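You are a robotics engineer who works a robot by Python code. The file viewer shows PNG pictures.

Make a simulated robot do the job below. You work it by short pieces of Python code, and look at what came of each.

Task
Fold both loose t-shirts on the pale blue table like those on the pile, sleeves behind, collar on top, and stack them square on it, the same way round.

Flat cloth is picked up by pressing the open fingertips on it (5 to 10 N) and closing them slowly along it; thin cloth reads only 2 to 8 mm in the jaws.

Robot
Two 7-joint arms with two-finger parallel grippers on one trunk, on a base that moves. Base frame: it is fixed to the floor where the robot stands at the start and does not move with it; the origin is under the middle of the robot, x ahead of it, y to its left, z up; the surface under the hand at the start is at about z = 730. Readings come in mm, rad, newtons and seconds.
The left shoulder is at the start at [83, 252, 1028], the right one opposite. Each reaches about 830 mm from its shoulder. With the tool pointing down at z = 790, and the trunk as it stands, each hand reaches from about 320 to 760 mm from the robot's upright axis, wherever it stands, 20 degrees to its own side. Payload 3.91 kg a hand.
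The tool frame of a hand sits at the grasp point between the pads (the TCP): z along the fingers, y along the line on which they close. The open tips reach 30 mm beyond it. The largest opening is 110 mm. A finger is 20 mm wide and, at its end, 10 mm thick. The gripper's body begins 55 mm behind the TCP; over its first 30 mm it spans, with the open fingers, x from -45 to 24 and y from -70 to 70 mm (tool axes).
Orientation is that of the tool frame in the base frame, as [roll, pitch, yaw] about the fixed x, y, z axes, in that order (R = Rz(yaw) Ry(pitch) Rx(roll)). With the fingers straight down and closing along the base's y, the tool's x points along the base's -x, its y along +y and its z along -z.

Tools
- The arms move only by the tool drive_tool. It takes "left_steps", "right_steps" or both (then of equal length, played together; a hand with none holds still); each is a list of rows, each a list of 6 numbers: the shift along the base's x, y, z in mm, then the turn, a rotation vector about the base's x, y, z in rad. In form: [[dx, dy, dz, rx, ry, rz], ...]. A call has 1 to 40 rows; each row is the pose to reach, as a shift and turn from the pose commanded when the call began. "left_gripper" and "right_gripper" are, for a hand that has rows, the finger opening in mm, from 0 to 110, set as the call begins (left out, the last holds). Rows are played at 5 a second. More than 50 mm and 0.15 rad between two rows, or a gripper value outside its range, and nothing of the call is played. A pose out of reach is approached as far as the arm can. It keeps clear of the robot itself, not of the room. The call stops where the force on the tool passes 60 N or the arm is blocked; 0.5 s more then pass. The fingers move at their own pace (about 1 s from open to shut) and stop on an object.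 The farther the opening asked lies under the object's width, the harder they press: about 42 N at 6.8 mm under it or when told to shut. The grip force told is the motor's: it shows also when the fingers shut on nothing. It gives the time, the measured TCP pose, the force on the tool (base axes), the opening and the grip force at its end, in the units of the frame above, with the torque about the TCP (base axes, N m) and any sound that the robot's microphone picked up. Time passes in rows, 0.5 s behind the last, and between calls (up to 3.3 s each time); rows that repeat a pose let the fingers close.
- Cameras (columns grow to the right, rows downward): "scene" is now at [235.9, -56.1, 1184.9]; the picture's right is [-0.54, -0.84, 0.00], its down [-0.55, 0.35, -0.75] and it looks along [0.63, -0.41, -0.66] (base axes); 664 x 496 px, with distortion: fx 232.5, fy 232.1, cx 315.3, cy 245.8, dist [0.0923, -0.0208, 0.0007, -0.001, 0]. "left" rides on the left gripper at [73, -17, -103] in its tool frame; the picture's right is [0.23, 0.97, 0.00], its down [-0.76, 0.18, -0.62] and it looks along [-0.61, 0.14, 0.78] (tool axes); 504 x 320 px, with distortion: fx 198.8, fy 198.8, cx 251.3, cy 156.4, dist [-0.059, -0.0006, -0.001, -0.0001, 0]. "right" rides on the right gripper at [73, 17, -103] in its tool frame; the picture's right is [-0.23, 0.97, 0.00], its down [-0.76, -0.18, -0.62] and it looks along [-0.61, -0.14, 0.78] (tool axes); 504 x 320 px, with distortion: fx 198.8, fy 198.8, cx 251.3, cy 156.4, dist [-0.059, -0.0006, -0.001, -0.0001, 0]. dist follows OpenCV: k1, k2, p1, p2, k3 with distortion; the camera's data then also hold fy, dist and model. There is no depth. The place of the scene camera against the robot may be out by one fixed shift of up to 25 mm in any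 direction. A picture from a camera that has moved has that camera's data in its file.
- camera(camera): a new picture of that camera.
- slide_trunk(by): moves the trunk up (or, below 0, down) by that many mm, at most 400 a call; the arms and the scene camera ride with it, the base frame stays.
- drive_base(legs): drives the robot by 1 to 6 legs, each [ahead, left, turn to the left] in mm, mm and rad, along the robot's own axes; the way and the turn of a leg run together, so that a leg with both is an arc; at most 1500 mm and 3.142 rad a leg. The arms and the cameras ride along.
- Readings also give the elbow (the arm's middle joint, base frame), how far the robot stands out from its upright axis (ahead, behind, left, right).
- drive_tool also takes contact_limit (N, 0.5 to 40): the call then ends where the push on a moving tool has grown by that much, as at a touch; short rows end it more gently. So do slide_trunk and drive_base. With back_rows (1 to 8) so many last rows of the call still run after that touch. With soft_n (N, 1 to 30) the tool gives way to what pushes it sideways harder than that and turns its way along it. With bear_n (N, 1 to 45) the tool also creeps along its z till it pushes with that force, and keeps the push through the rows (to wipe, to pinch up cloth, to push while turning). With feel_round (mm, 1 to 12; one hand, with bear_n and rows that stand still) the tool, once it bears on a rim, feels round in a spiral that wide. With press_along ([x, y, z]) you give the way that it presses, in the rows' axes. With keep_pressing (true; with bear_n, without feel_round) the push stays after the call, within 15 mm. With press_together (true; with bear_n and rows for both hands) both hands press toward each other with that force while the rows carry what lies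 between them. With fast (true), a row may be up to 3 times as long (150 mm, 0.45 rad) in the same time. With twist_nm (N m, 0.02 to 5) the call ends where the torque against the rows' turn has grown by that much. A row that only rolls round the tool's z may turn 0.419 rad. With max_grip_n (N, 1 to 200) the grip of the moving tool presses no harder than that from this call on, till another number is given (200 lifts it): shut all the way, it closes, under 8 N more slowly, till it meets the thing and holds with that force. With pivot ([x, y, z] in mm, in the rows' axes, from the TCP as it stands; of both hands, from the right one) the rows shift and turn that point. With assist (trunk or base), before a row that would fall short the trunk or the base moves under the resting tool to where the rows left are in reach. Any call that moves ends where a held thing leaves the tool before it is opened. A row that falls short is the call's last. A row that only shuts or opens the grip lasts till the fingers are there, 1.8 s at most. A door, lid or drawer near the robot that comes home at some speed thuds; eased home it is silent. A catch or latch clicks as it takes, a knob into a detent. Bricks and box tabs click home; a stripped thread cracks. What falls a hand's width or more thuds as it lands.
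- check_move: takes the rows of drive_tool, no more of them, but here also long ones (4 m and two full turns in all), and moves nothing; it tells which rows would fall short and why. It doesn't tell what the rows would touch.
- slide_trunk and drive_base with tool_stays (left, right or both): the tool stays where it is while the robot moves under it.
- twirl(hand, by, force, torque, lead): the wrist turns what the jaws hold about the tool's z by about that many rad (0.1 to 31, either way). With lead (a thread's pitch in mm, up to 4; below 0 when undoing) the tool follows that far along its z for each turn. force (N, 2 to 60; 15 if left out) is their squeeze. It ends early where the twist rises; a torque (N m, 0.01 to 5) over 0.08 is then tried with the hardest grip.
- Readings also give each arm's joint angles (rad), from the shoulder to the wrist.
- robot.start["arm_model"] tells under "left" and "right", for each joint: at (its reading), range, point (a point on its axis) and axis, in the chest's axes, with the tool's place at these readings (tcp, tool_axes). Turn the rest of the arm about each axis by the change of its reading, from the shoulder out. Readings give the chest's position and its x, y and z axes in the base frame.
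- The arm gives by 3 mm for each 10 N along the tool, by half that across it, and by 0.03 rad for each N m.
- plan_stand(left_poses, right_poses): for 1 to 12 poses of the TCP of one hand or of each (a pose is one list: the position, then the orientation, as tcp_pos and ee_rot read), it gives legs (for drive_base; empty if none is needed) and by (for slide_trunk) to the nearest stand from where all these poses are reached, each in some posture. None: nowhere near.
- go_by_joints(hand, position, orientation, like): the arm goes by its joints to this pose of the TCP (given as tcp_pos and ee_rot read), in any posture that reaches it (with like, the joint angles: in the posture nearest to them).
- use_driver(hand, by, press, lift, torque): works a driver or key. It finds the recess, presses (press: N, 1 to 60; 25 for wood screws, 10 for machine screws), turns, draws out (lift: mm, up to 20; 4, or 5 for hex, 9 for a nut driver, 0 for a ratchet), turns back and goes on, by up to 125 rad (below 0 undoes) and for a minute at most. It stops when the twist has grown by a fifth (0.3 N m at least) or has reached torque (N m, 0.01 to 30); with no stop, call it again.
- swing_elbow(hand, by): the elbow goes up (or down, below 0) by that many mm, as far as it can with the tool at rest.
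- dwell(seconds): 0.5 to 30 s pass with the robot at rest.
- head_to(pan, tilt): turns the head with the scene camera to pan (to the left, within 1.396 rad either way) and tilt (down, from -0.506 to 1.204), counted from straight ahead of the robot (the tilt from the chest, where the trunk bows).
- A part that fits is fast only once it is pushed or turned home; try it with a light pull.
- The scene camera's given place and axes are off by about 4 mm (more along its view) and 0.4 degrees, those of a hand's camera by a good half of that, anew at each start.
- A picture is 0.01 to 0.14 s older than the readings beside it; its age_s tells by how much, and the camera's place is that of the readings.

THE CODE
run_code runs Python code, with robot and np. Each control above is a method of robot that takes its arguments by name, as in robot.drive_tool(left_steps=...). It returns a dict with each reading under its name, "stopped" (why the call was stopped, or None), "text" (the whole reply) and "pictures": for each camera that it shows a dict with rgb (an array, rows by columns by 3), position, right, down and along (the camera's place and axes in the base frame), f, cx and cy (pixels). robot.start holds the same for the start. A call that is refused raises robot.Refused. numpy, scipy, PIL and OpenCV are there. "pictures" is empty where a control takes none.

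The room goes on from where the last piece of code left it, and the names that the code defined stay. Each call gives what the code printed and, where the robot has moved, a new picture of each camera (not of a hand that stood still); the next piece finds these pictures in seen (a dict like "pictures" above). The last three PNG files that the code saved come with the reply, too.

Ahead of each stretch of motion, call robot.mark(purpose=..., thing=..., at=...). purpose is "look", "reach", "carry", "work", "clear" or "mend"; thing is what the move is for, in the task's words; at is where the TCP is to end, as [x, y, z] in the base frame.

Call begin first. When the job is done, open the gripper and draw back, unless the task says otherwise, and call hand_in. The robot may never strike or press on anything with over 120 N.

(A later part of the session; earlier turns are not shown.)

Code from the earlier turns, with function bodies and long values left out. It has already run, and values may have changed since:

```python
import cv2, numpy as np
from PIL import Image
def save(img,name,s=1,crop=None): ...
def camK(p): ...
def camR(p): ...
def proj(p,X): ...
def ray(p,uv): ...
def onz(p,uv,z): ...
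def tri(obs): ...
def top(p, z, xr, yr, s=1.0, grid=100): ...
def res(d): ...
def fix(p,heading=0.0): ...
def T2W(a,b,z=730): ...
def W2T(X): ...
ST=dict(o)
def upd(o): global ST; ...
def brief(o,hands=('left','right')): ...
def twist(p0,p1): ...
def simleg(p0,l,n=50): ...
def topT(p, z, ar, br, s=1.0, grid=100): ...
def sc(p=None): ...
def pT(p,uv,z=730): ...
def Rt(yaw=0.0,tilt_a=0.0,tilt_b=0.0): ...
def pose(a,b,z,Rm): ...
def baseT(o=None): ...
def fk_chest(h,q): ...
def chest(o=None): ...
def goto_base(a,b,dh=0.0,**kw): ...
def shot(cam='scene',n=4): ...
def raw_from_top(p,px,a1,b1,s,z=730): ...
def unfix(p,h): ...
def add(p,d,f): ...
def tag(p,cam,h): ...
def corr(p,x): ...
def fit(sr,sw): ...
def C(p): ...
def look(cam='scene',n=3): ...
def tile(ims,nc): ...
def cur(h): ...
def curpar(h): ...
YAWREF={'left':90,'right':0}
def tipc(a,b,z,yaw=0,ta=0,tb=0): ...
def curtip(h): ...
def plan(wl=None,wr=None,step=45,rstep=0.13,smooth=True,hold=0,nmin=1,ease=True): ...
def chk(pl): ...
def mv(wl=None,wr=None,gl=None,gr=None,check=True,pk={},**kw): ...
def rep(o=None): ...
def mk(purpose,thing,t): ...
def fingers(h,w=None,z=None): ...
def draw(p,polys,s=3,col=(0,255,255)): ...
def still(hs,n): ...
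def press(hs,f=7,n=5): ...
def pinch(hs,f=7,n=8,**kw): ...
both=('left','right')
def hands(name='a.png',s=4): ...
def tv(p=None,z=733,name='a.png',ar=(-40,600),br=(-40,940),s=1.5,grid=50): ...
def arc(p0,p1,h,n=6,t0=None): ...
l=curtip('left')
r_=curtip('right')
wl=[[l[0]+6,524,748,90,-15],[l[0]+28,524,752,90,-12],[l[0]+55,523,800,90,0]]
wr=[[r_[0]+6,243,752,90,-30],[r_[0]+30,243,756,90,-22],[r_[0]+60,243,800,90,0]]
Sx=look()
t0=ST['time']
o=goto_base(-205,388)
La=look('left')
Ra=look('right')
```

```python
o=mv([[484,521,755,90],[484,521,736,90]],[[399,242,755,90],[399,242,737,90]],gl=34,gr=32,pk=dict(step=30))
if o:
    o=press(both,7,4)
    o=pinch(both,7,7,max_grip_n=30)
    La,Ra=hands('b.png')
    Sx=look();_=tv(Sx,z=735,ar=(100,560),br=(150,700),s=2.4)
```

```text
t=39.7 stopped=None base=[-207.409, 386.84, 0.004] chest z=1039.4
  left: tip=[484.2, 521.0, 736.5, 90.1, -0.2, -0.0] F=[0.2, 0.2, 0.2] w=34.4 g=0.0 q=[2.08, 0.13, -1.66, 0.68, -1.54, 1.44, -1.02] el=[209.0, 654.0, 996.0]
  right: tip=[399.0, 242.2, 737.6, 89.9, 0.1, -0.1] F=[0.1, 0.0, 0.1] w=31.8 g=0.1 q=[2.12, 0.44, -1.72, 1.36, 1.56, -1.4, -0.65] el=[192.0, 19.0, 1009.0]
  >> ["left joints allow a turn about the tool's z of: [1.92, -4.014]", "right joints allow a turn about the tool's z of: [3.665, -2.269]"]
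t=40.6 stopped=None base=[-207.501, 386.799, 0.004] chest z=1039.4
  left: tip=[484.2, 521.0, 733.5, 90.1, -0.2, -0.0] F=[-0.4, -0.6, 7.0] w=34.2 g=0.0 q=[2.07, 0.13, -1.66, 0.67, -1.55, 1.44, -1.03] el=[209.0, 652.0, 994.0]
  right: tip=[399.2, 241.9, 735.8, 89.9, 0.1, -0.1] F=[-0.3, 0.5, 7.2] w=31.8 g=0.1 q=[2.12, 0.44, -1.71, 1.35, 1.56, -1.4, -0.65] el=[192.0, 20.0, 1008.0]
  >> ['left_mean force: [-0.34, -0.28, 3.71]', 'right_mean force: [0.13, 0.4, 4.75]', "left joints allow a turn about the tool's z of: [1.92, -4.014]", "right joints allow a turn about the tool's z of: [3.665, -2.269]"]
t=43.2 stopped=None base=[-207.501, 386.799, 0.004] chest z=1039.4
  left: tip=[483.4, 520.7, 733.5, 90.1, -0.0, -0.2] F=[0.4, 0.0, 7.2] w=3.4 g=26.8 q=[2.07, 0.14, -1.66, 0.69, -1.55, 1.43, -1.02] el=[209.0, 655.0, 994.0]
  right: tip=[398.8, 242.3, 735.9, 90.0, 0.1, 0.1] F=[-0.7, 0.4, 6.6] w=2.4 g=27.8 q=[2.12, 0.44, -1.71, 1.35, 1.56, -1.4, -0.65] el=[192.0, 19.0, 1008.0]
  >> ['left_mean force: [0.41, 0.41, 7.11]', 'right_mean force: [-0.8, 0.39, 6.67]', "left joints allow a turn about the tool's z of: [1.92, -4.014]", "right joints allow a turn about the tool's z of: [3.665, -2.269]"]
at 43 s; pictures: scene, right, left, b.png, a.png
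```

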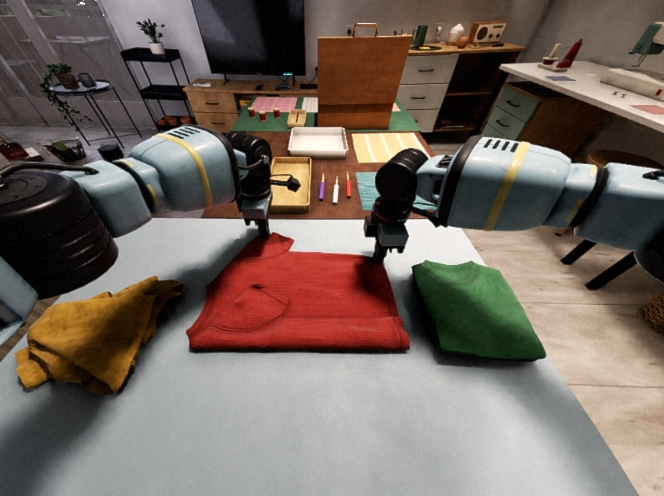

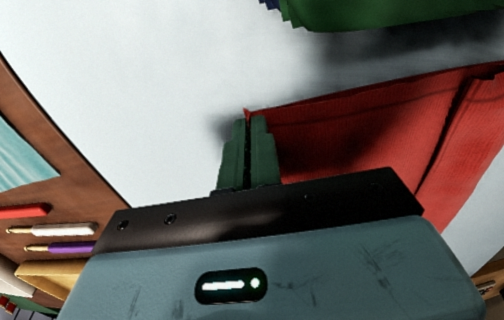

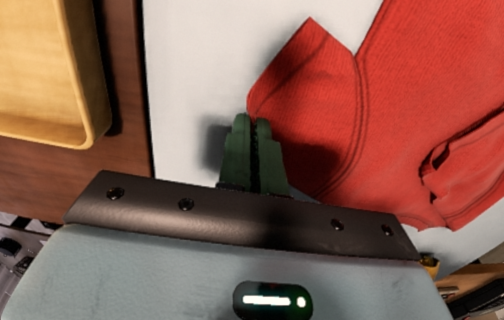

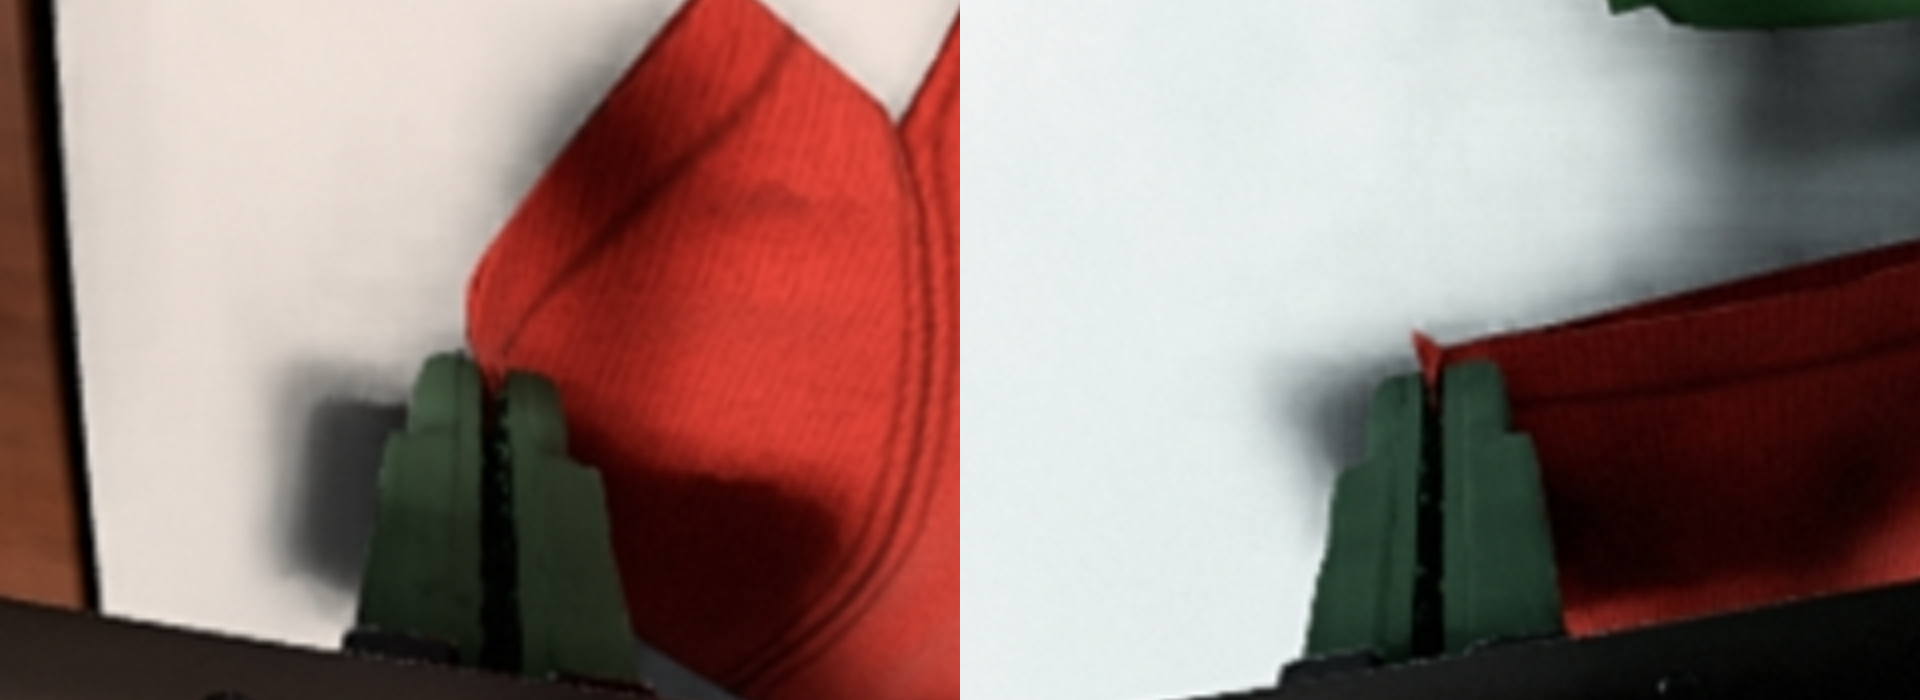

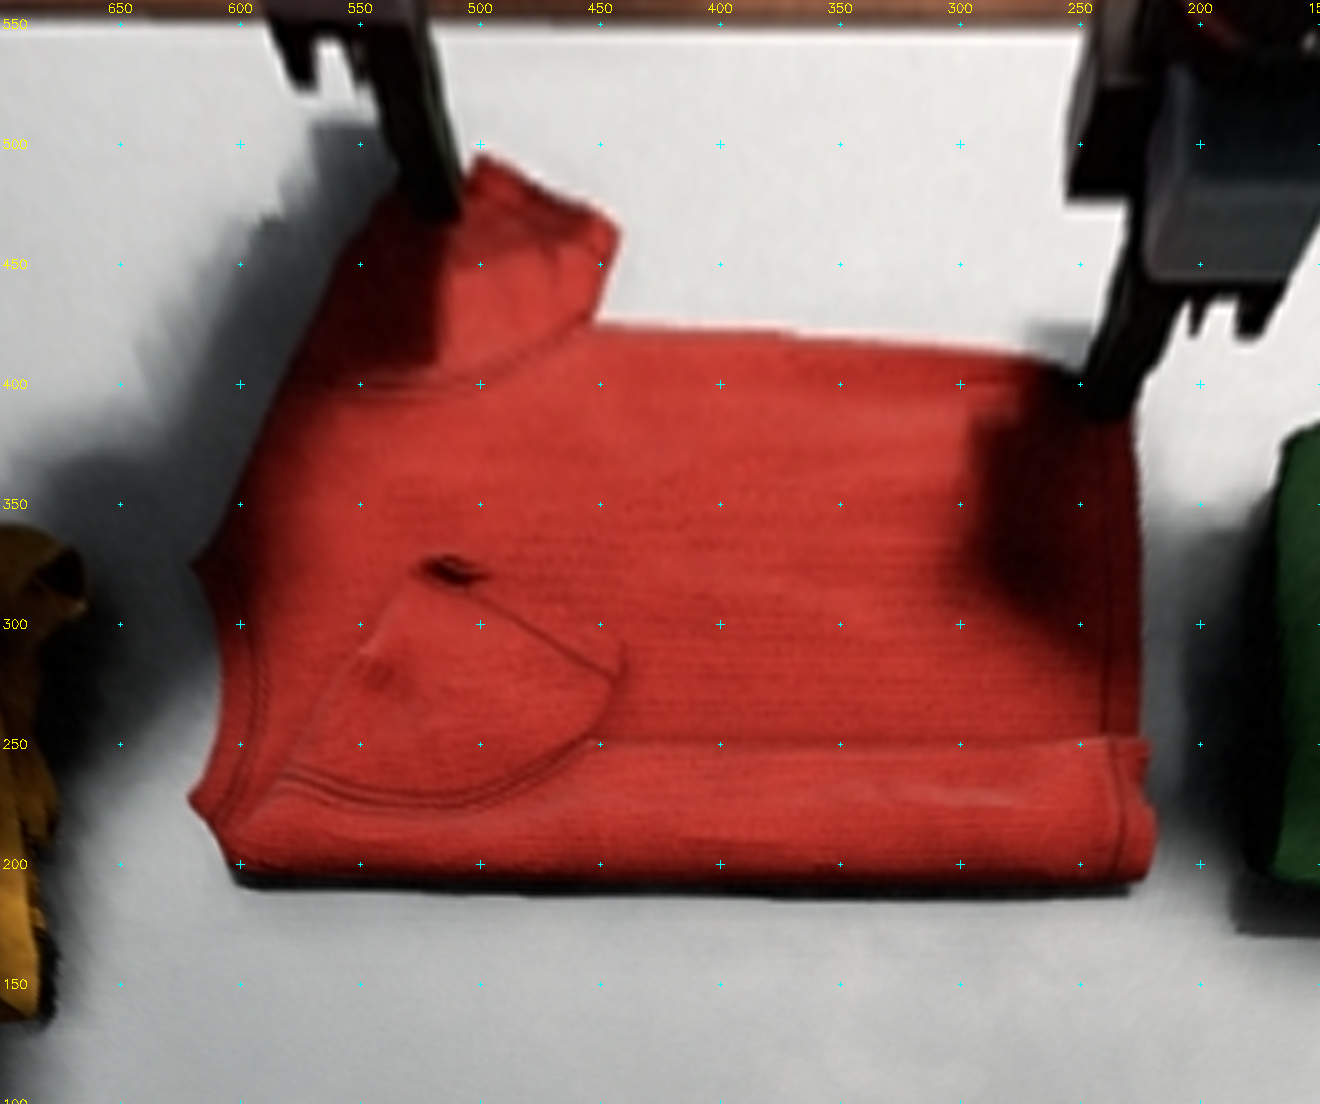

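```python
wl=arc(curtip('left'),[233,521,753,90,28,0],92)
wr=arc(curtip('right'),[318,242,749,90,30,0],25)
mk('work','red t-shirt, fold the far side and sleeve onto its back',wl[-1])
o=mv(wl,wr,pk=dict(step=28))
La,Ra=hands('b.png')
Sx=look();_=tv(Sx,z=735,ar=(100,560),br=(150,700),s=2.4)
```

```text
t=46.3 stopped=None base=[-207.501, 386.799, 0.004] chest z=1039.7
  left: tip=[233.0, 521.1, 750.1, 89.9, 28.1, 0.1] F=[-0.3, 0.3, 0.4] w=3.2 g=26.6 q=[2.12, 0.67, -1.85, 2.39, -2.31, 1.5, 0.24] el=[155.0, 822.0, 1007.0]
  right: tip=[318.2, 241.9, 744.6, 89.9, 30.0, 0.1] F=[0.3, -0.9, -1.2] w=2.4 g=27.6 q=[2.13, 0.68, -1.84, 2.14, 0.84, -1.33, 0.05] el=[154.0, -53.0, 1010.0]
  >> ["left joints allow a turn about the tool's z of: [3.84, -3.316]", "right joints allow a turn about the tool's z of: [4.538, -3.491]"]
at 47 s; pictures: scene, right, left, b.png, a.png
```

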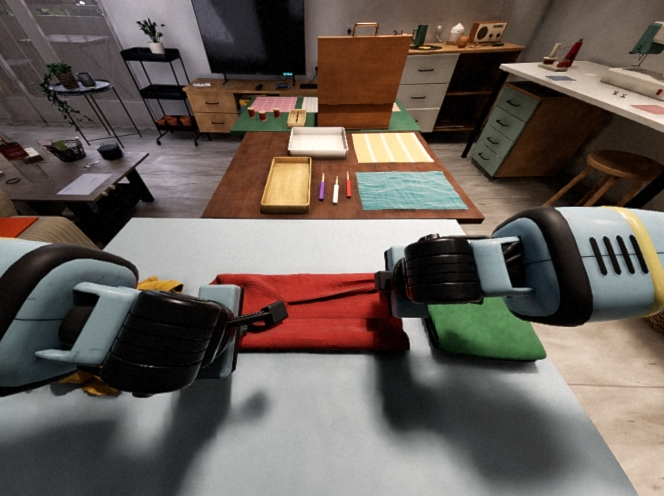

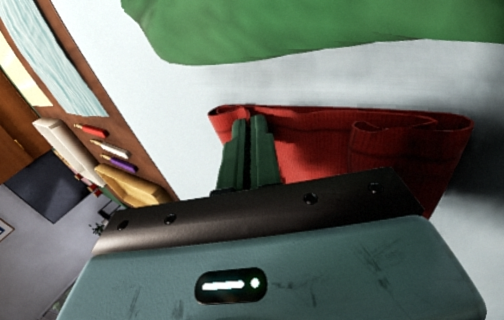

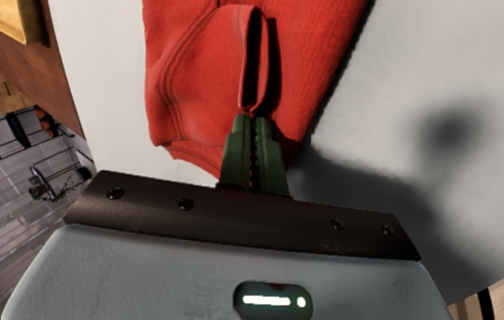

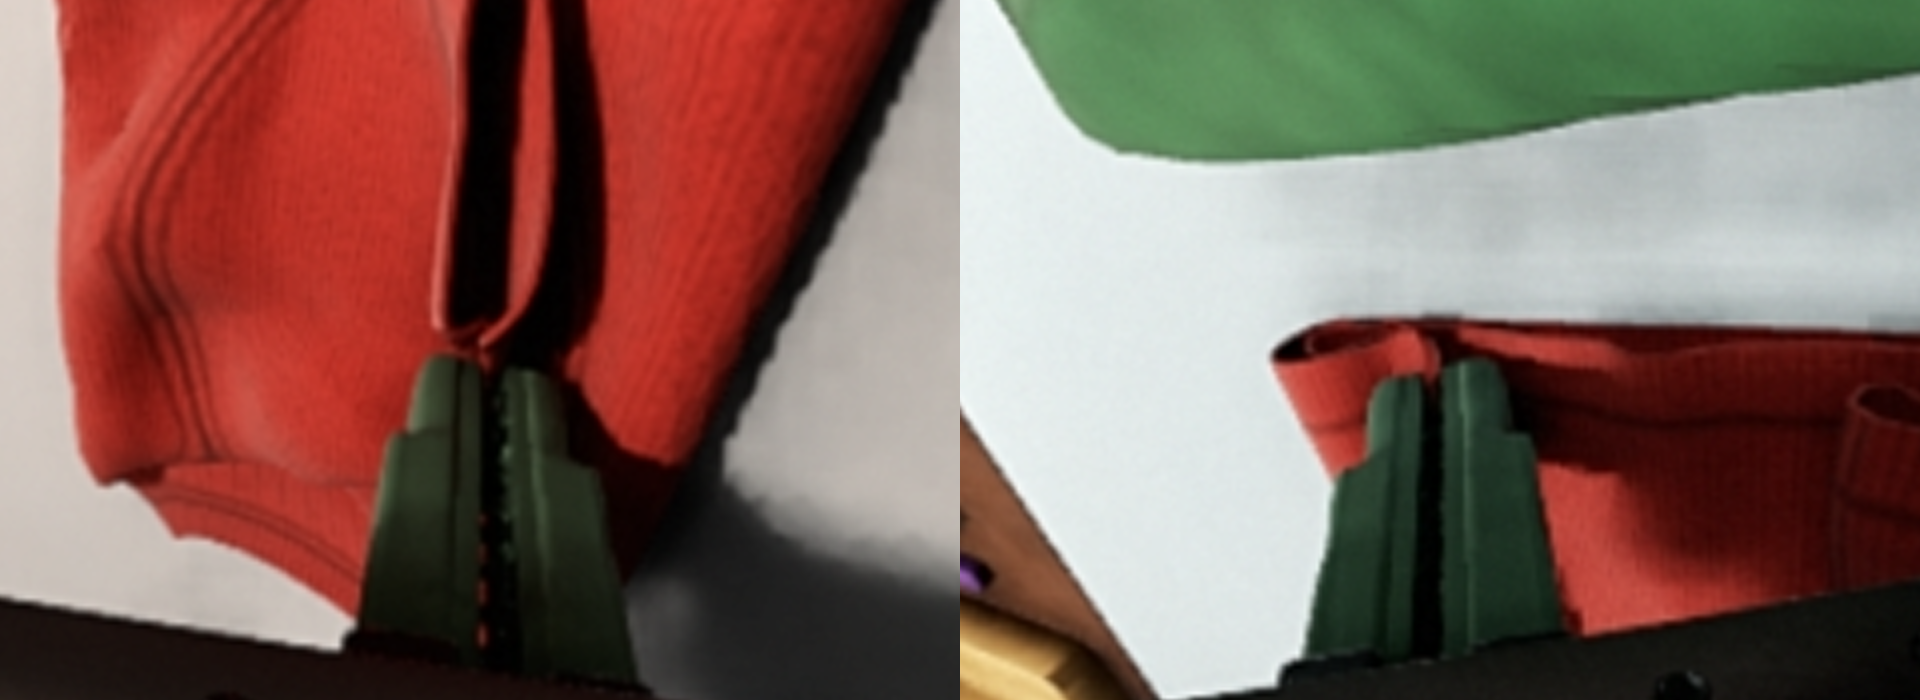

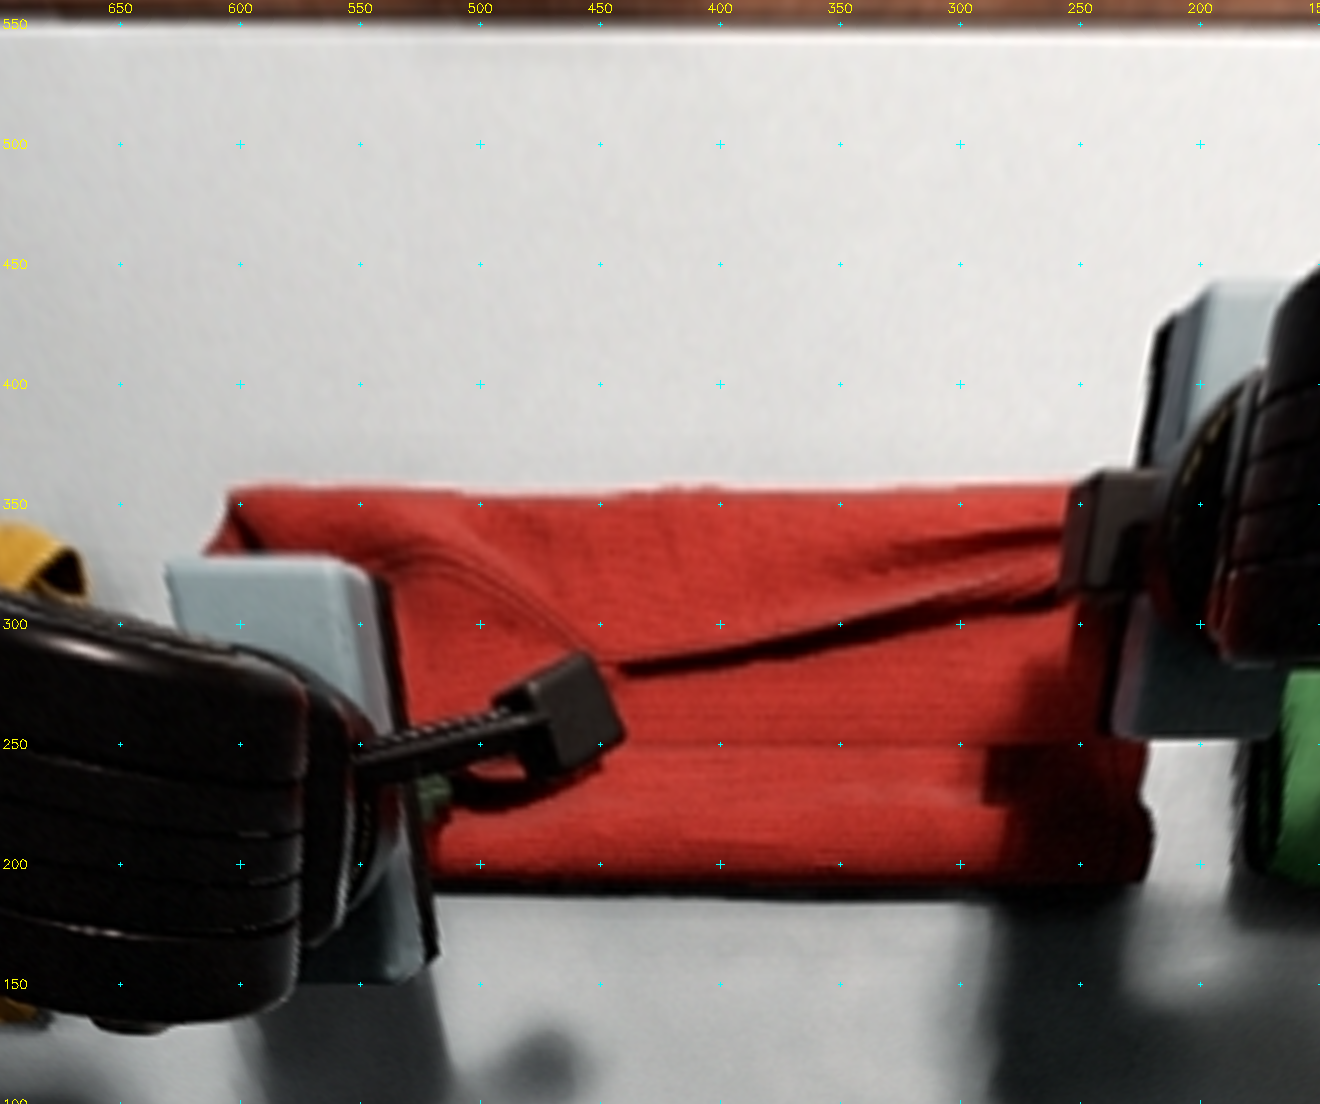

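```python
l=curtip('left');r_=curtip('right')
mk('clear','red t-shirt, far side',[180,521,800,90,0])
o=upd(robot.drive_tool(left_steps=[[0,0,4,0,0,0]]*2,right_steps=[[0,0,5,0,0,0]]*2,left_gripper=20,right_gripper=20))
wl=[[l[0]-8,521,753,90,24],[l[0]-36,521,752,90,12],[l[0]-55,521,800,90,0]]
wr=[[r_[0]-8,242,749,90,26],[r_[0]-38,242,749,90,14],[r_[0]-62,242,800,90,0]]
o=mv(wl,wr,pk=dict(step=22))
Sx=look();_=tv(Sx,z=735,ar=(100,460),br=(150,700),s=2.4)
La=look('left');Ra=look('right')
_=tv(La,z=737,name='b.png',ar=(120,420),br=(400,700),s=2.4)
_=tv(Ra,z=735,name='c.png',ar=(120,420),br=(150,450),s=2.4)
```

```text
t=48.8 stopped=None base=[-207.501, 386.799, 0.004] chest z=1039.3
  left: tip=[178.7, 520.6, 800.6, 89.9, 0.1, -0.1] F=[0.0, 0.1, 0.0] w=20.4 g=0.0 q=[2.23, 0.69, -1.66, 2.28, -1.57, 1.5, 0.01] el=[151.0, 828.0, 1042.0]
  right: tip=[256.1, 242.5, 799.6, 90.1, -0.2, -0.2] F=[0.1, 0.2, -0.4] w=20.4 g=0.2 q=[2.24, 0.67, -1.69, 2.01, 1.6, -1.49, -0.23] el=[158.0, -48.0, 1046.0]
  >> ["left joints allow a turn about the tool's z of: [2.967, -2.967]", "right joints allow a turn about the tool's z of: [3.142, -2.618]"]
at 49 s; pictures: scene, right, left, a.png, b.png, c.png
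```

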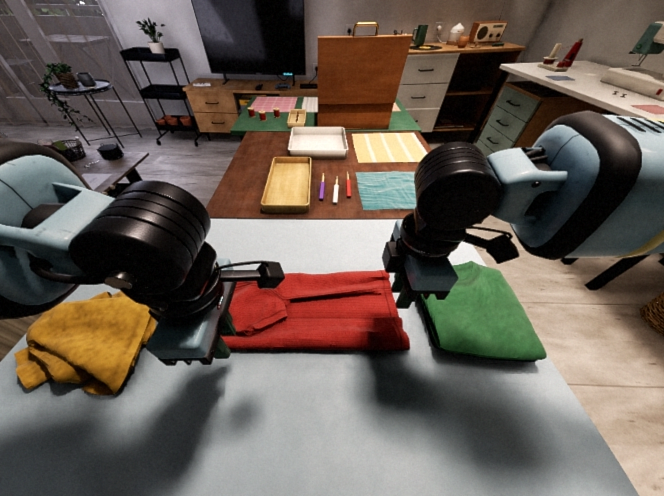

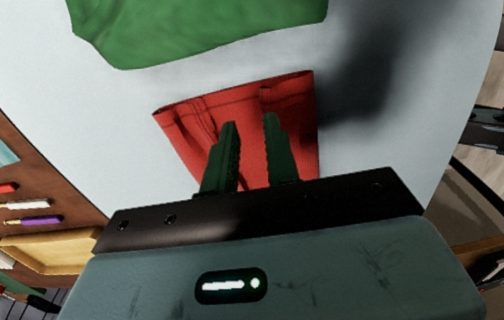

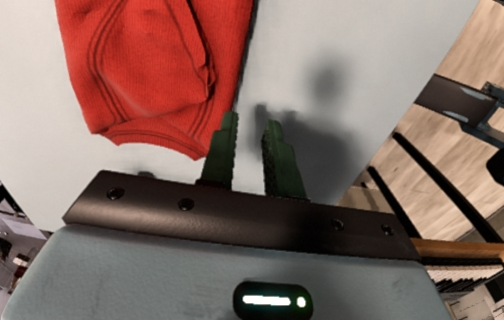

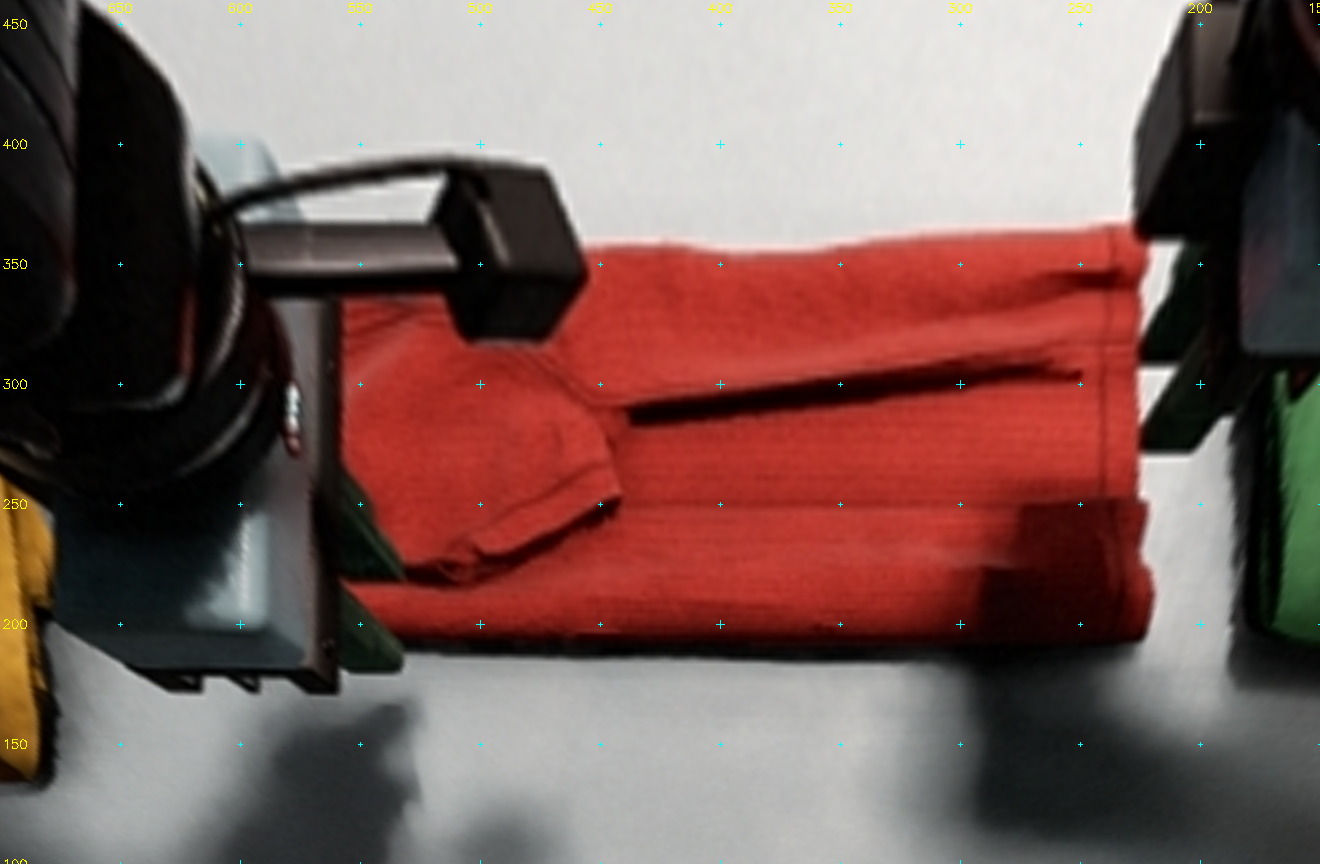

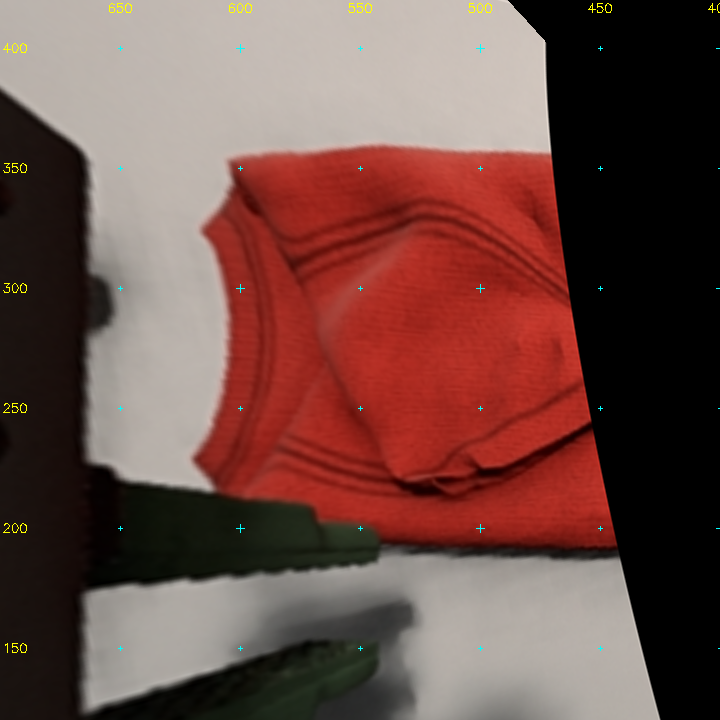

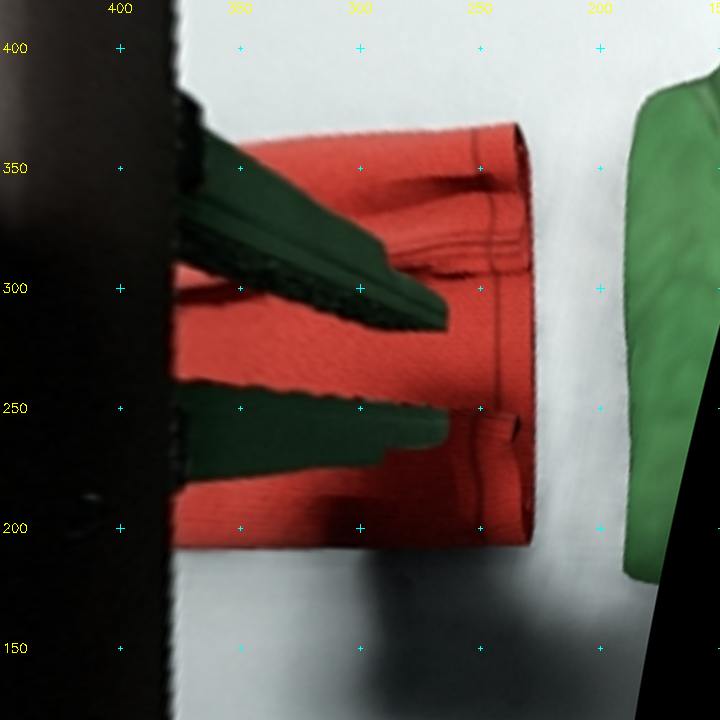

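```python
for ta in (10,20):
  wl=[[320,420,800,150,0,0],[346,241,775,180,0,4],[346,241,737,180,0,4],[346,330,830,180,0,0],[346,410,880,180,0,0],[346,500,830,180,0,-5],[346,570,752,180,0,-20]]
  wr=[[215,241,800,30,ta,0],[210,241,775,0,ta,4],[210,241,737,0,ta,4],[210,330,830,0,ta,0],[210,410,880,0,ta,0],[210,500,830,0,ta,-5],[210,570,752,0,ta,-20]]
  pl=plan(wl,wr); print(len(pl['left_steps']),chk(pl))
```

```text
33 left hand would fall short: row 17, 18, 19, 20 (row 17: the arm would meet the robot's body; short by 30.0 mm and 0.07 rad; another posture of the arm reaches the last pose; with assist the robot looks for a place from which the rows are in reach)
right hand would fall short: row 30, 31, 32, 33 (row 30: the arm would meet the robot's body; short by 9.0 mm and 0.017 rad; no clear posture reaches the last pose from here; it does with the base 0.0 mm ahead and 100.0 to the left and the trunk moved by 150.0; with assist the robot looks for a place from which the rows are in reach)
33 left hand would fall short: row 17, 18, 19, 20 (row 17: the arm would meet the robot's body; short by 26.0 mm and 0.052 rad; another posture of the arm reaches the last pose; with assist the robot looks for a place from which the rows are in reach)
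right hand would fall short: row 30, 31, 32, 33 (row 30: the arm would meet the robot's body; short by 8.0 mm and 0.017 rad; no clear posture reaches the last pose from here; it does with the base 0.0 mm ahead and 100.0 to the left and the trunk moved by 150.0; with assist the robot looks for a place from which the rows are in reach)
at 49 s; pictures: scene
```

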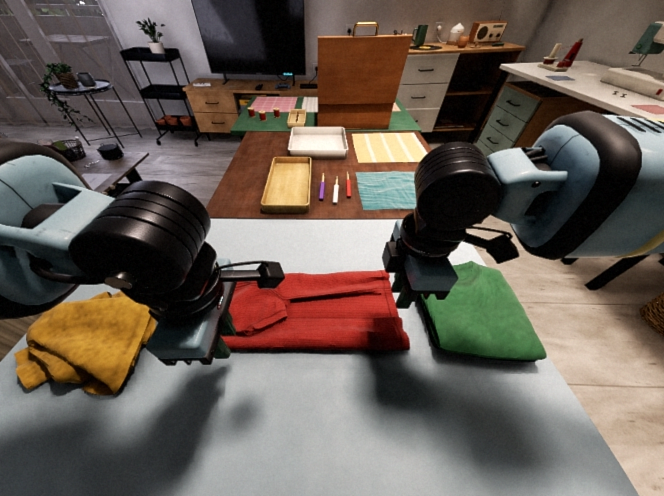

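```python
def chk_at(base,wl,wr,**pk):
    """check waypoints as if the base stood at (a,b): shift the targets instead"""
    d=np.r_[np.array(base[:2])-baseT()[:2],0,0,0,0]
    f=lambda w:None if w is None else [np.array(list(x)+[0]*(6-len(x)))-d for x in w]
    pl=plan(f(wl),f(wr),**pk)
    n=len(next(iter(pl.values())))
    if n>40:
        idx=np.unique(np.linspace(0,n-1,40).round().astype(int)); pl={k:[v[i] for i in idx] for k,v in pl.items()}
    return min(n,40),chk(pl)
for bb in (330,300,270):
    wl=[[320,400,800,150,0,0],[346,241,775,180,0,4],[346,241,737,180,0,4],[346,320,850,180,0,0]]
    wr=[[215,180,800,30,12,0],[210,241,775,0,12,4],[210,241,737,0,12,4],[210,320,850,0,12,0]]
    print(bb,chk_at((-207,bb),wl,wr))
for bb in (450,480,510):
    wl=[[320,620,800,150,0,0],[346,500,850,180,0,0],[346,575,752,180,0,-25],[346,620,752,180,0,-10],[346,595,737,180,0,-8]]
    wr=[[215,380,800,30,12,0],[210,500,850,0,12,0],[210,575,752,0,12,-25],[210,620,752,0,12,-10],[210,595,737,0,12,-8]]
    print(bb,chk_at((-207,bb),wl,wr))
```

```text
330 (25, 'every row is in reach')
300 (25, 'every row is in reach')
270 (25, 'every row is in reach')
450 (25, "right hand would fall short: row 20, 21, 22, 23, 24 (row 20: the arm would meet the robot's body; short by 21.0 mm and 0.07 rad; no clear posture reaches the last pose from here; it does with the base 100.0 mm ahead and 0.0 to the left and the trunk moved by 150.0; with assist the robot looks for a place from which the rows are in reach)")
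480 (25, "right hand would fall short: row 21, 22, 23 (row 21: the arm would meet the robot's body; short by 9.0 mm and 0.017 rad; the last pose is in reach with the trunk moved by 150.0 mm; with assist the robot looks for a place from which the rows are in reach)")
510 (25, 'every row is in reach')
at 49 s; pictures: scene
```

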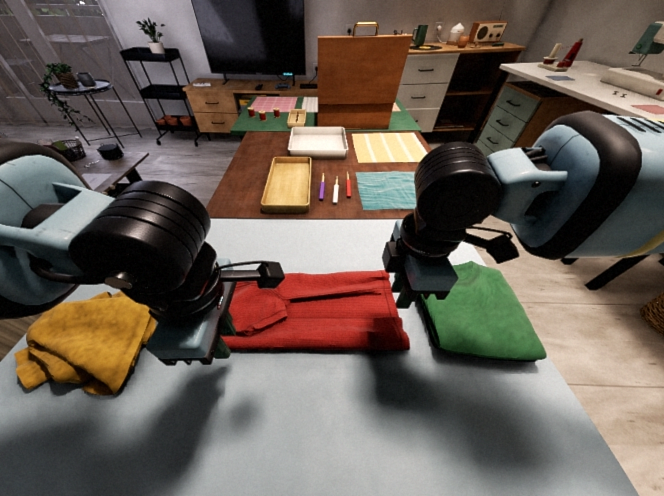

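```python
for aa in (-207,-240,-270):
  for bb in (470,490):
    wl=[[320,620,800,150,0,0],[346,500,850,180,0,0],[346,570,752,180,0,-22],[346,612,752,180,0,-8],[346,595,737,180,0,-8]]
    wr=[[215,380,800,30,6,0],[210,500,850,0,6,0],[210,570,752,0,6,-22],[210,612,752,0,6,-8],[210,595,737,0,6,-8]]
    print(aa,bb,chk_at((aa,bb),wl,wr)[1][:170])
for aa in (-240,):
  for bb in (330,310):
    wl=[[320,400,800,150,0,0],[346,241,775,180,0,4],[346,241,737,180,0,4],[346,320,850,180,0,0]]
    wr=[[215,180,800,30,6,0],[210,241,775,0,6,4],[210,241,737,0,6,4],[210,320,850,0,6,0]]
    print(aa,bb,chk_at((aa,bb),wl,wr)[1][:170])
```

```text
-207 470 right hand would fall short: row 21 (row 21: the arm would meet the robot's body; short by 7.0 mm and 0.017 rad; the last pose is in reach with the trunk moved by 150.0 m
-207 490 every row is in reach
-240 470 right hand would fall short: row 21 (row 21: the arm would meet the robot's body; short by 17.0 mm and 0.052 rad; the last pose is in reach with the trunk moved by 150.0 
-240 490 every row is in reach
-270 470 right hand would fall short: row 20, 21, 22 (row 20: the arm would meet the robot's body; short by 9.0 mm and 0.017 rad; no clear posture reaches the last pose from here;
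-270 490 every row is in reach
-240 330 every row is in reach
-240 310 every row is in reach
at 49 s; pictures: scene
```

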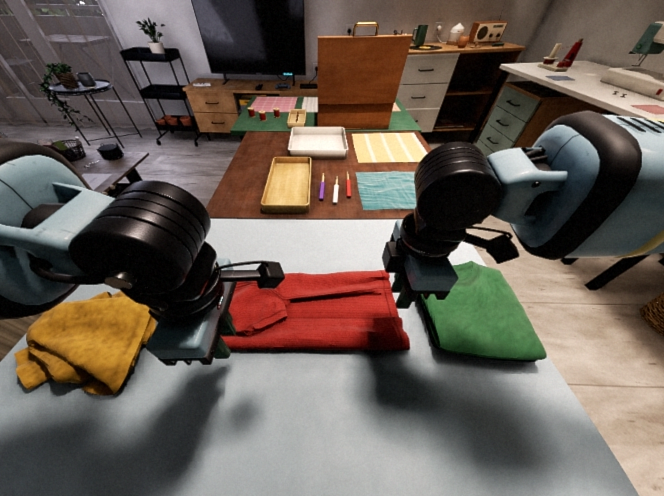

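```python
mk('reach','red t-shirt, both corners of the hem',[346,241,737,180,0,4])
o=goto_base(-207,330); rep(o)
YAWREF['left']=180
wl=[[320,370,800,150,0,0],[346,242,770,180,0,4]]
wr=[[225,220,800,30,6,0],[210,241,770,0,6,4]]
o=mv(wl,wr,gl=34,gr=34)
La=look('left');Ra=look('right')
Image.fromarray(draw(La,fingers('left',z=735))).save('a.png')
Image.fromarray(draw(Ra,fingers('right',z=735))).save('b.png')
```

```text
t=50.3 stopped=None base=[-203.949, 329.418, 0.003] chest z=1039.6
  left: tip=[179.2, 462.1, 800.4, 89.7, 0.2, -0.1] F=[-0.5, 0.3, 0.0] w=20.4 g=0.0 q=[2.23, 0.69, -1.66, 2.28, -1.57, 1.5, 0.01] el=[153.0, 770.0, 1042.0]
  right: tip=[255.5, 183.7, 799.6, 89.8, -0.2, -0.2] F=[0.2, -0.2, 0.0] w=20.4 g=0.0 q=[2.24, 0.67, -1.69, 2.01, 1.6, -1.49, -0.23] el=[158.0, -106.0, 1046.0]
t=53.4 stopped=None base=[-203.868, 329.235, 0.003] chest z=1039.7
  left: tip=[346.5, 242.6, 770.6, 179.9, 0.0, 3.8] F=[0.1, 0.0, 0.0] w=34.2 g=0.0 q=[2.15, -0.16, -1.68, 1.02, -1.56, 1.53, 1.18] el=[202.0, 499.0, 1019.0]
  right: tip=[209.9, 241.5, 769.7, -0.1, 6.1, 3.8] F=[-0.1, -0.2, -0.4] w=34.4 g=0.0 q=[2.14, 0.58, -1.68, 2.2, 1.37, -1.43, 1.64] el=[173.0, -81.0, 1017.0]
  >> ["left joints allow a turn about the tool's z of: [4.189, -1.745]", "right joints allow a turn about the tool's z of: [1.396, -4.538]"]
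at 53 s; pictures: scene, right, left, a.png, b.png
```

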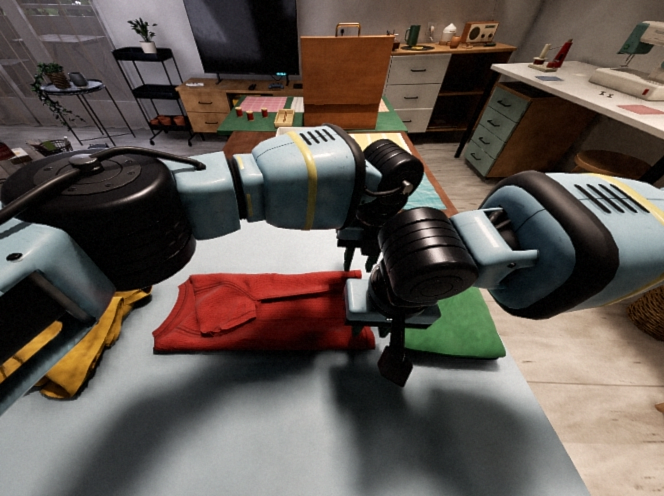

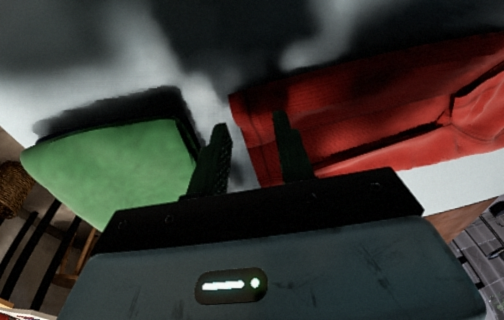

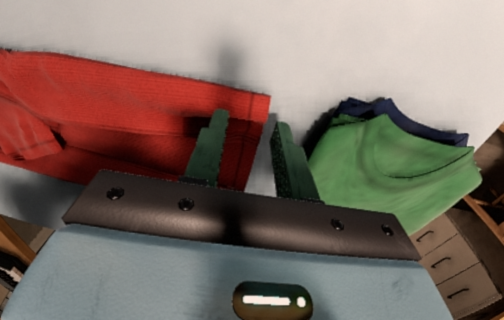

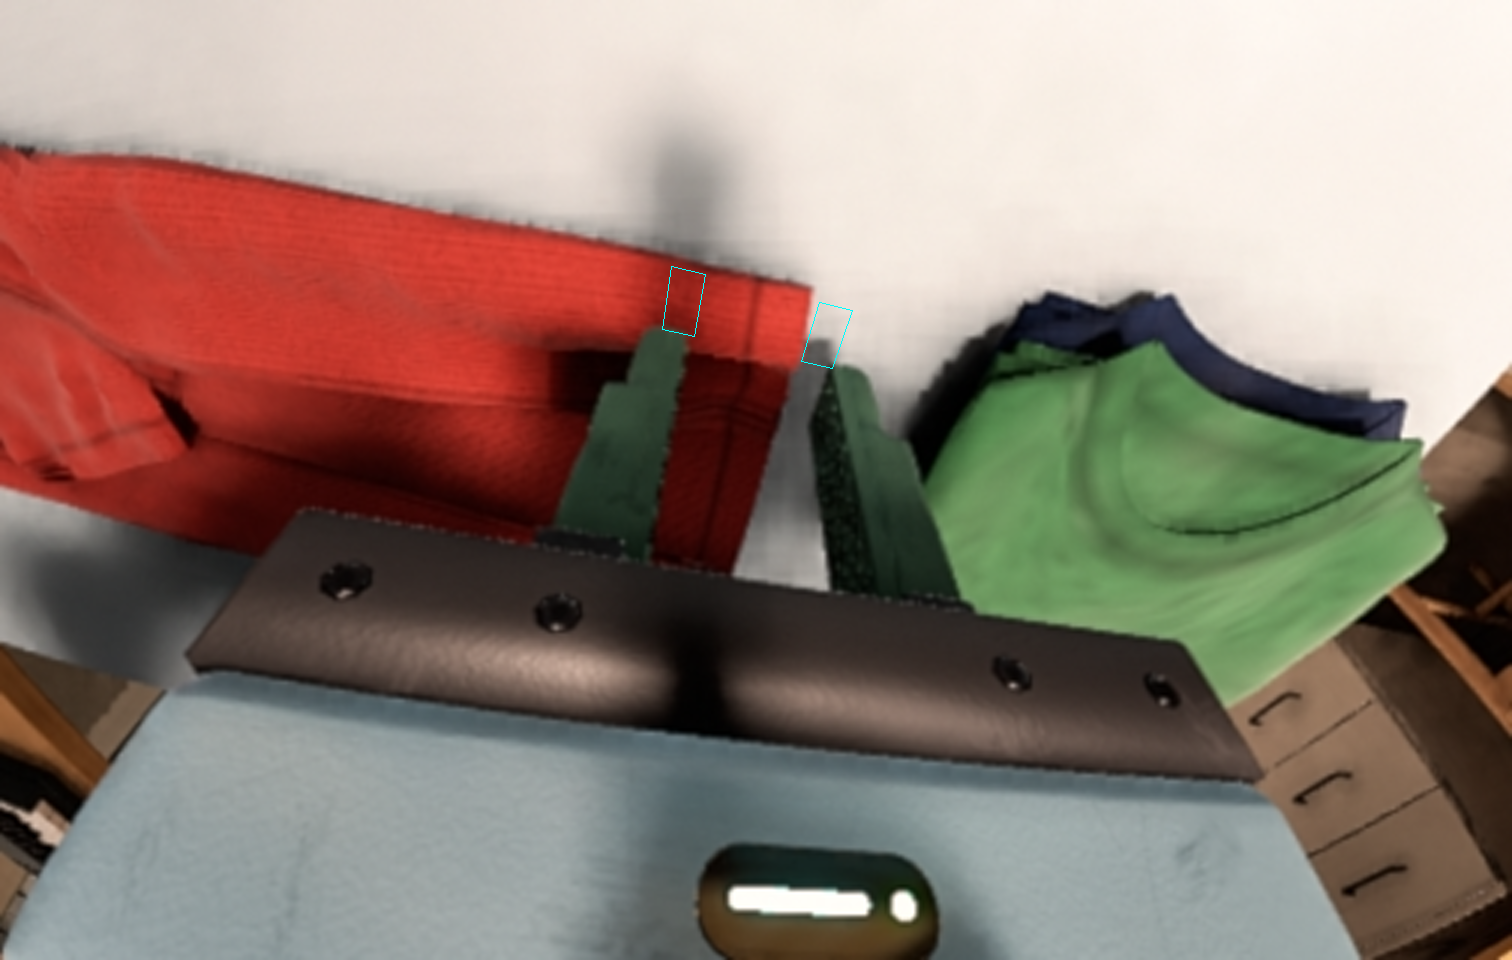

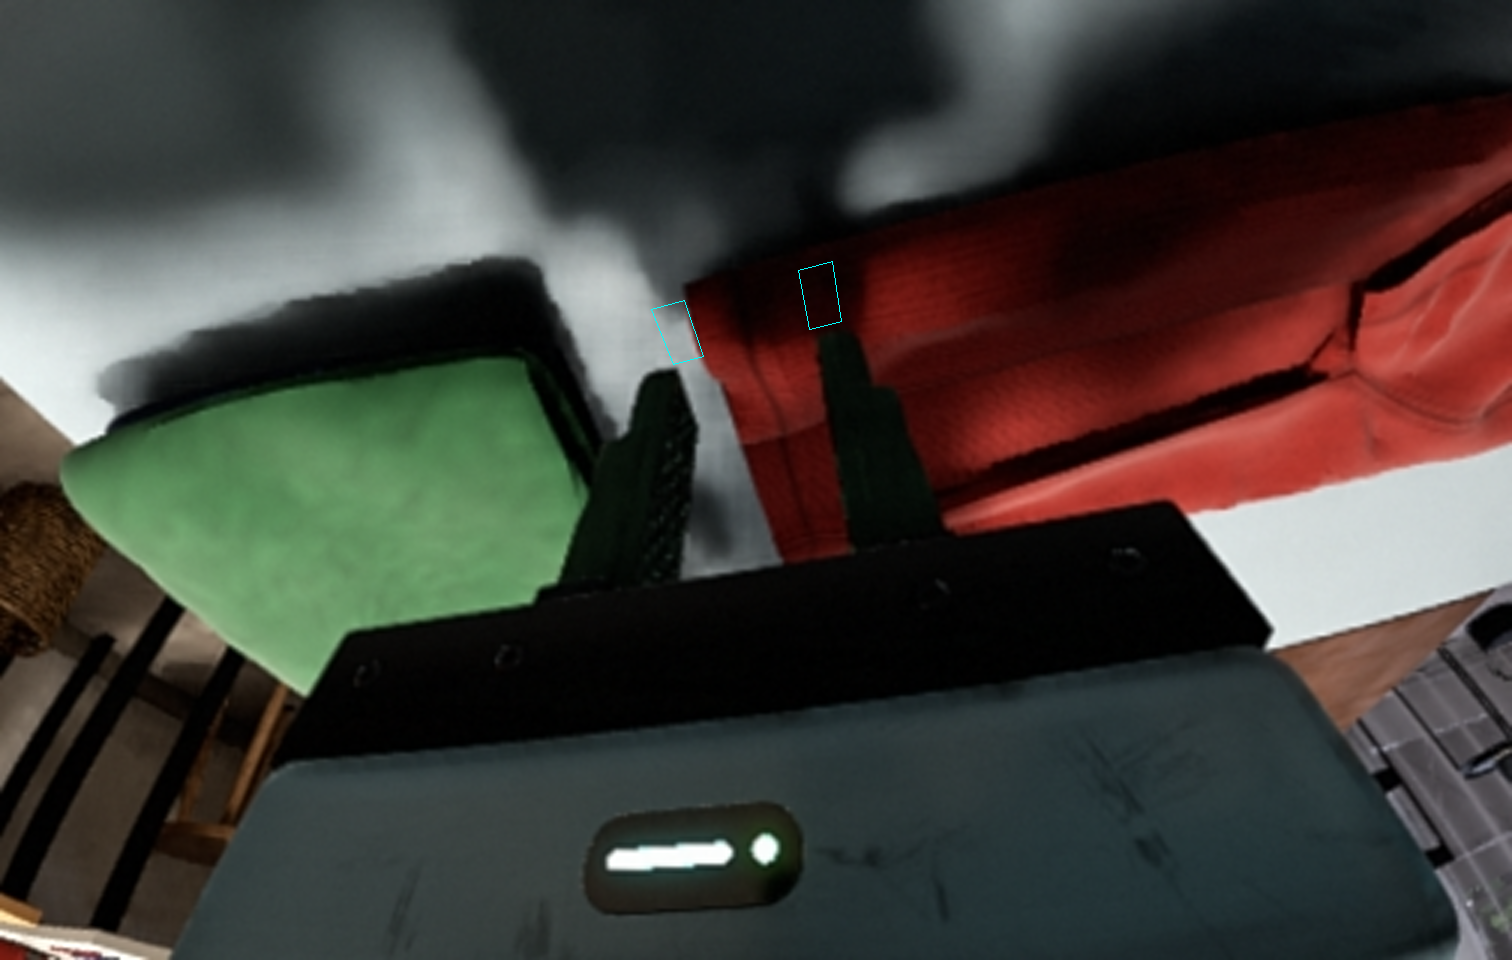

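```python
o=mv([[347,243,738,180,0,4]],[[209,239.5,739,0,6,4]],pk=dict(nmin=2))
o=press(both,7,5)
o=pinch(both,7,7,max_grip_n=30)
La,Ra=hands('b.png')
Sx=look();_=tv(Sx,z=735,ar=(100,460),br=(150,700),s=2.4)
```

```text
t=54.4 stopped=None base=[-203.959, 329.195, 0.003] chest z=1039.3
  left: tip=[345.9, 242.3, 737.0, 180.0, -0.1, 3.9] F=[0.0, 0.2, 0.5] w=34.2 g=0.1 q=[2.1, -0.17, -1.71, 1.0, -1.58, 1.49, 1.17] el=[200.0, 496.0, 1001.0]
  right: tip=[209.5, 238.8, 739.5, -0.1, 5.7, 3.9] F=[0.1, -0.2, 0.3] w=34.4 g=0.5 q=[2.1, 0.58, -1.73, 2.18, 1.3, -1.38, 1.63] el=[172.0, -81.0, 1003.0]
  >> ["left joints allow a turn about the tool's z of: [4.189, -1.745]", "right joints allow a turn about the tool's z of: [1.396, -4.712]"]
t=55.5 stopped=None base=[-203.919, 329.103, 0.003] chest z=1039.6
  left: tip=[346.4, 242.7, 733.4, 180.0, 0.1, 4.0] F=[-0.5, 0.4, 6.2] w=34.2 g=0.0 q=[2.09, -0.17, -1.72, 0.99, -1.59, 1.48, 1.17] el=[200.0, 494.0, 999.0]
  right: tip=[209.0, 239.5, 734.9, -0.0, 5.6, 4.0] F=[-0.2, 2.1, 7.2] w=34.4 g=0.1 q=[2.09, 0.58, -1.74, 2.17, 1.29, -1.37, 1.63] el=[171.0, -80.0, 1000.0]
  >> ['left_mean force: [-0.34, 0.31, 4.13]', 'right_mean force: [0.09, 0.52, 3.59]', "left joints allow a turn about the tool's z of: [4.014, -1.745]", "right joints allow a turn about the tool's z of: [1.396, -4.712]"]
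t=58.4 stopped=None base=[-203.959, 329.195, 0.003] chest z=1039.5
  left: tip=[346.6, 242.6, 734.6, 180.2, 0.2, 4.1] F=[-0.1, 0.3, 6.7] w=4.0 g=26.1 q=[2.09, -0.17, -1.72, 0.99, -1.59, 1.48, 1.18] el=[200.0, 494.0, 999.0]
  right: tip=[209.7, 239.6, 735.7, 0.3, 5.8, 4.5] F=[0.4, -0.1, 5.8] w=3.6 g=26.7 q=[2.09, 0.58, -1.73, 2.17, 1.29, -1.37, 1.62] el=[170.0, -82.0, 999.0]
  >> ['left_mean force: [-0.06, 0.46, 6.98]', 'right_mean force: [-0.15, 0.13, 7.11]', "left joints allow a turn about the tool's z of: [4.014, -1.745]", "right joints allow a turn about the tool's z of: [1.396, -4.712]"]
at 58 s; pictures: scene, right, left, b.png, a.png
```

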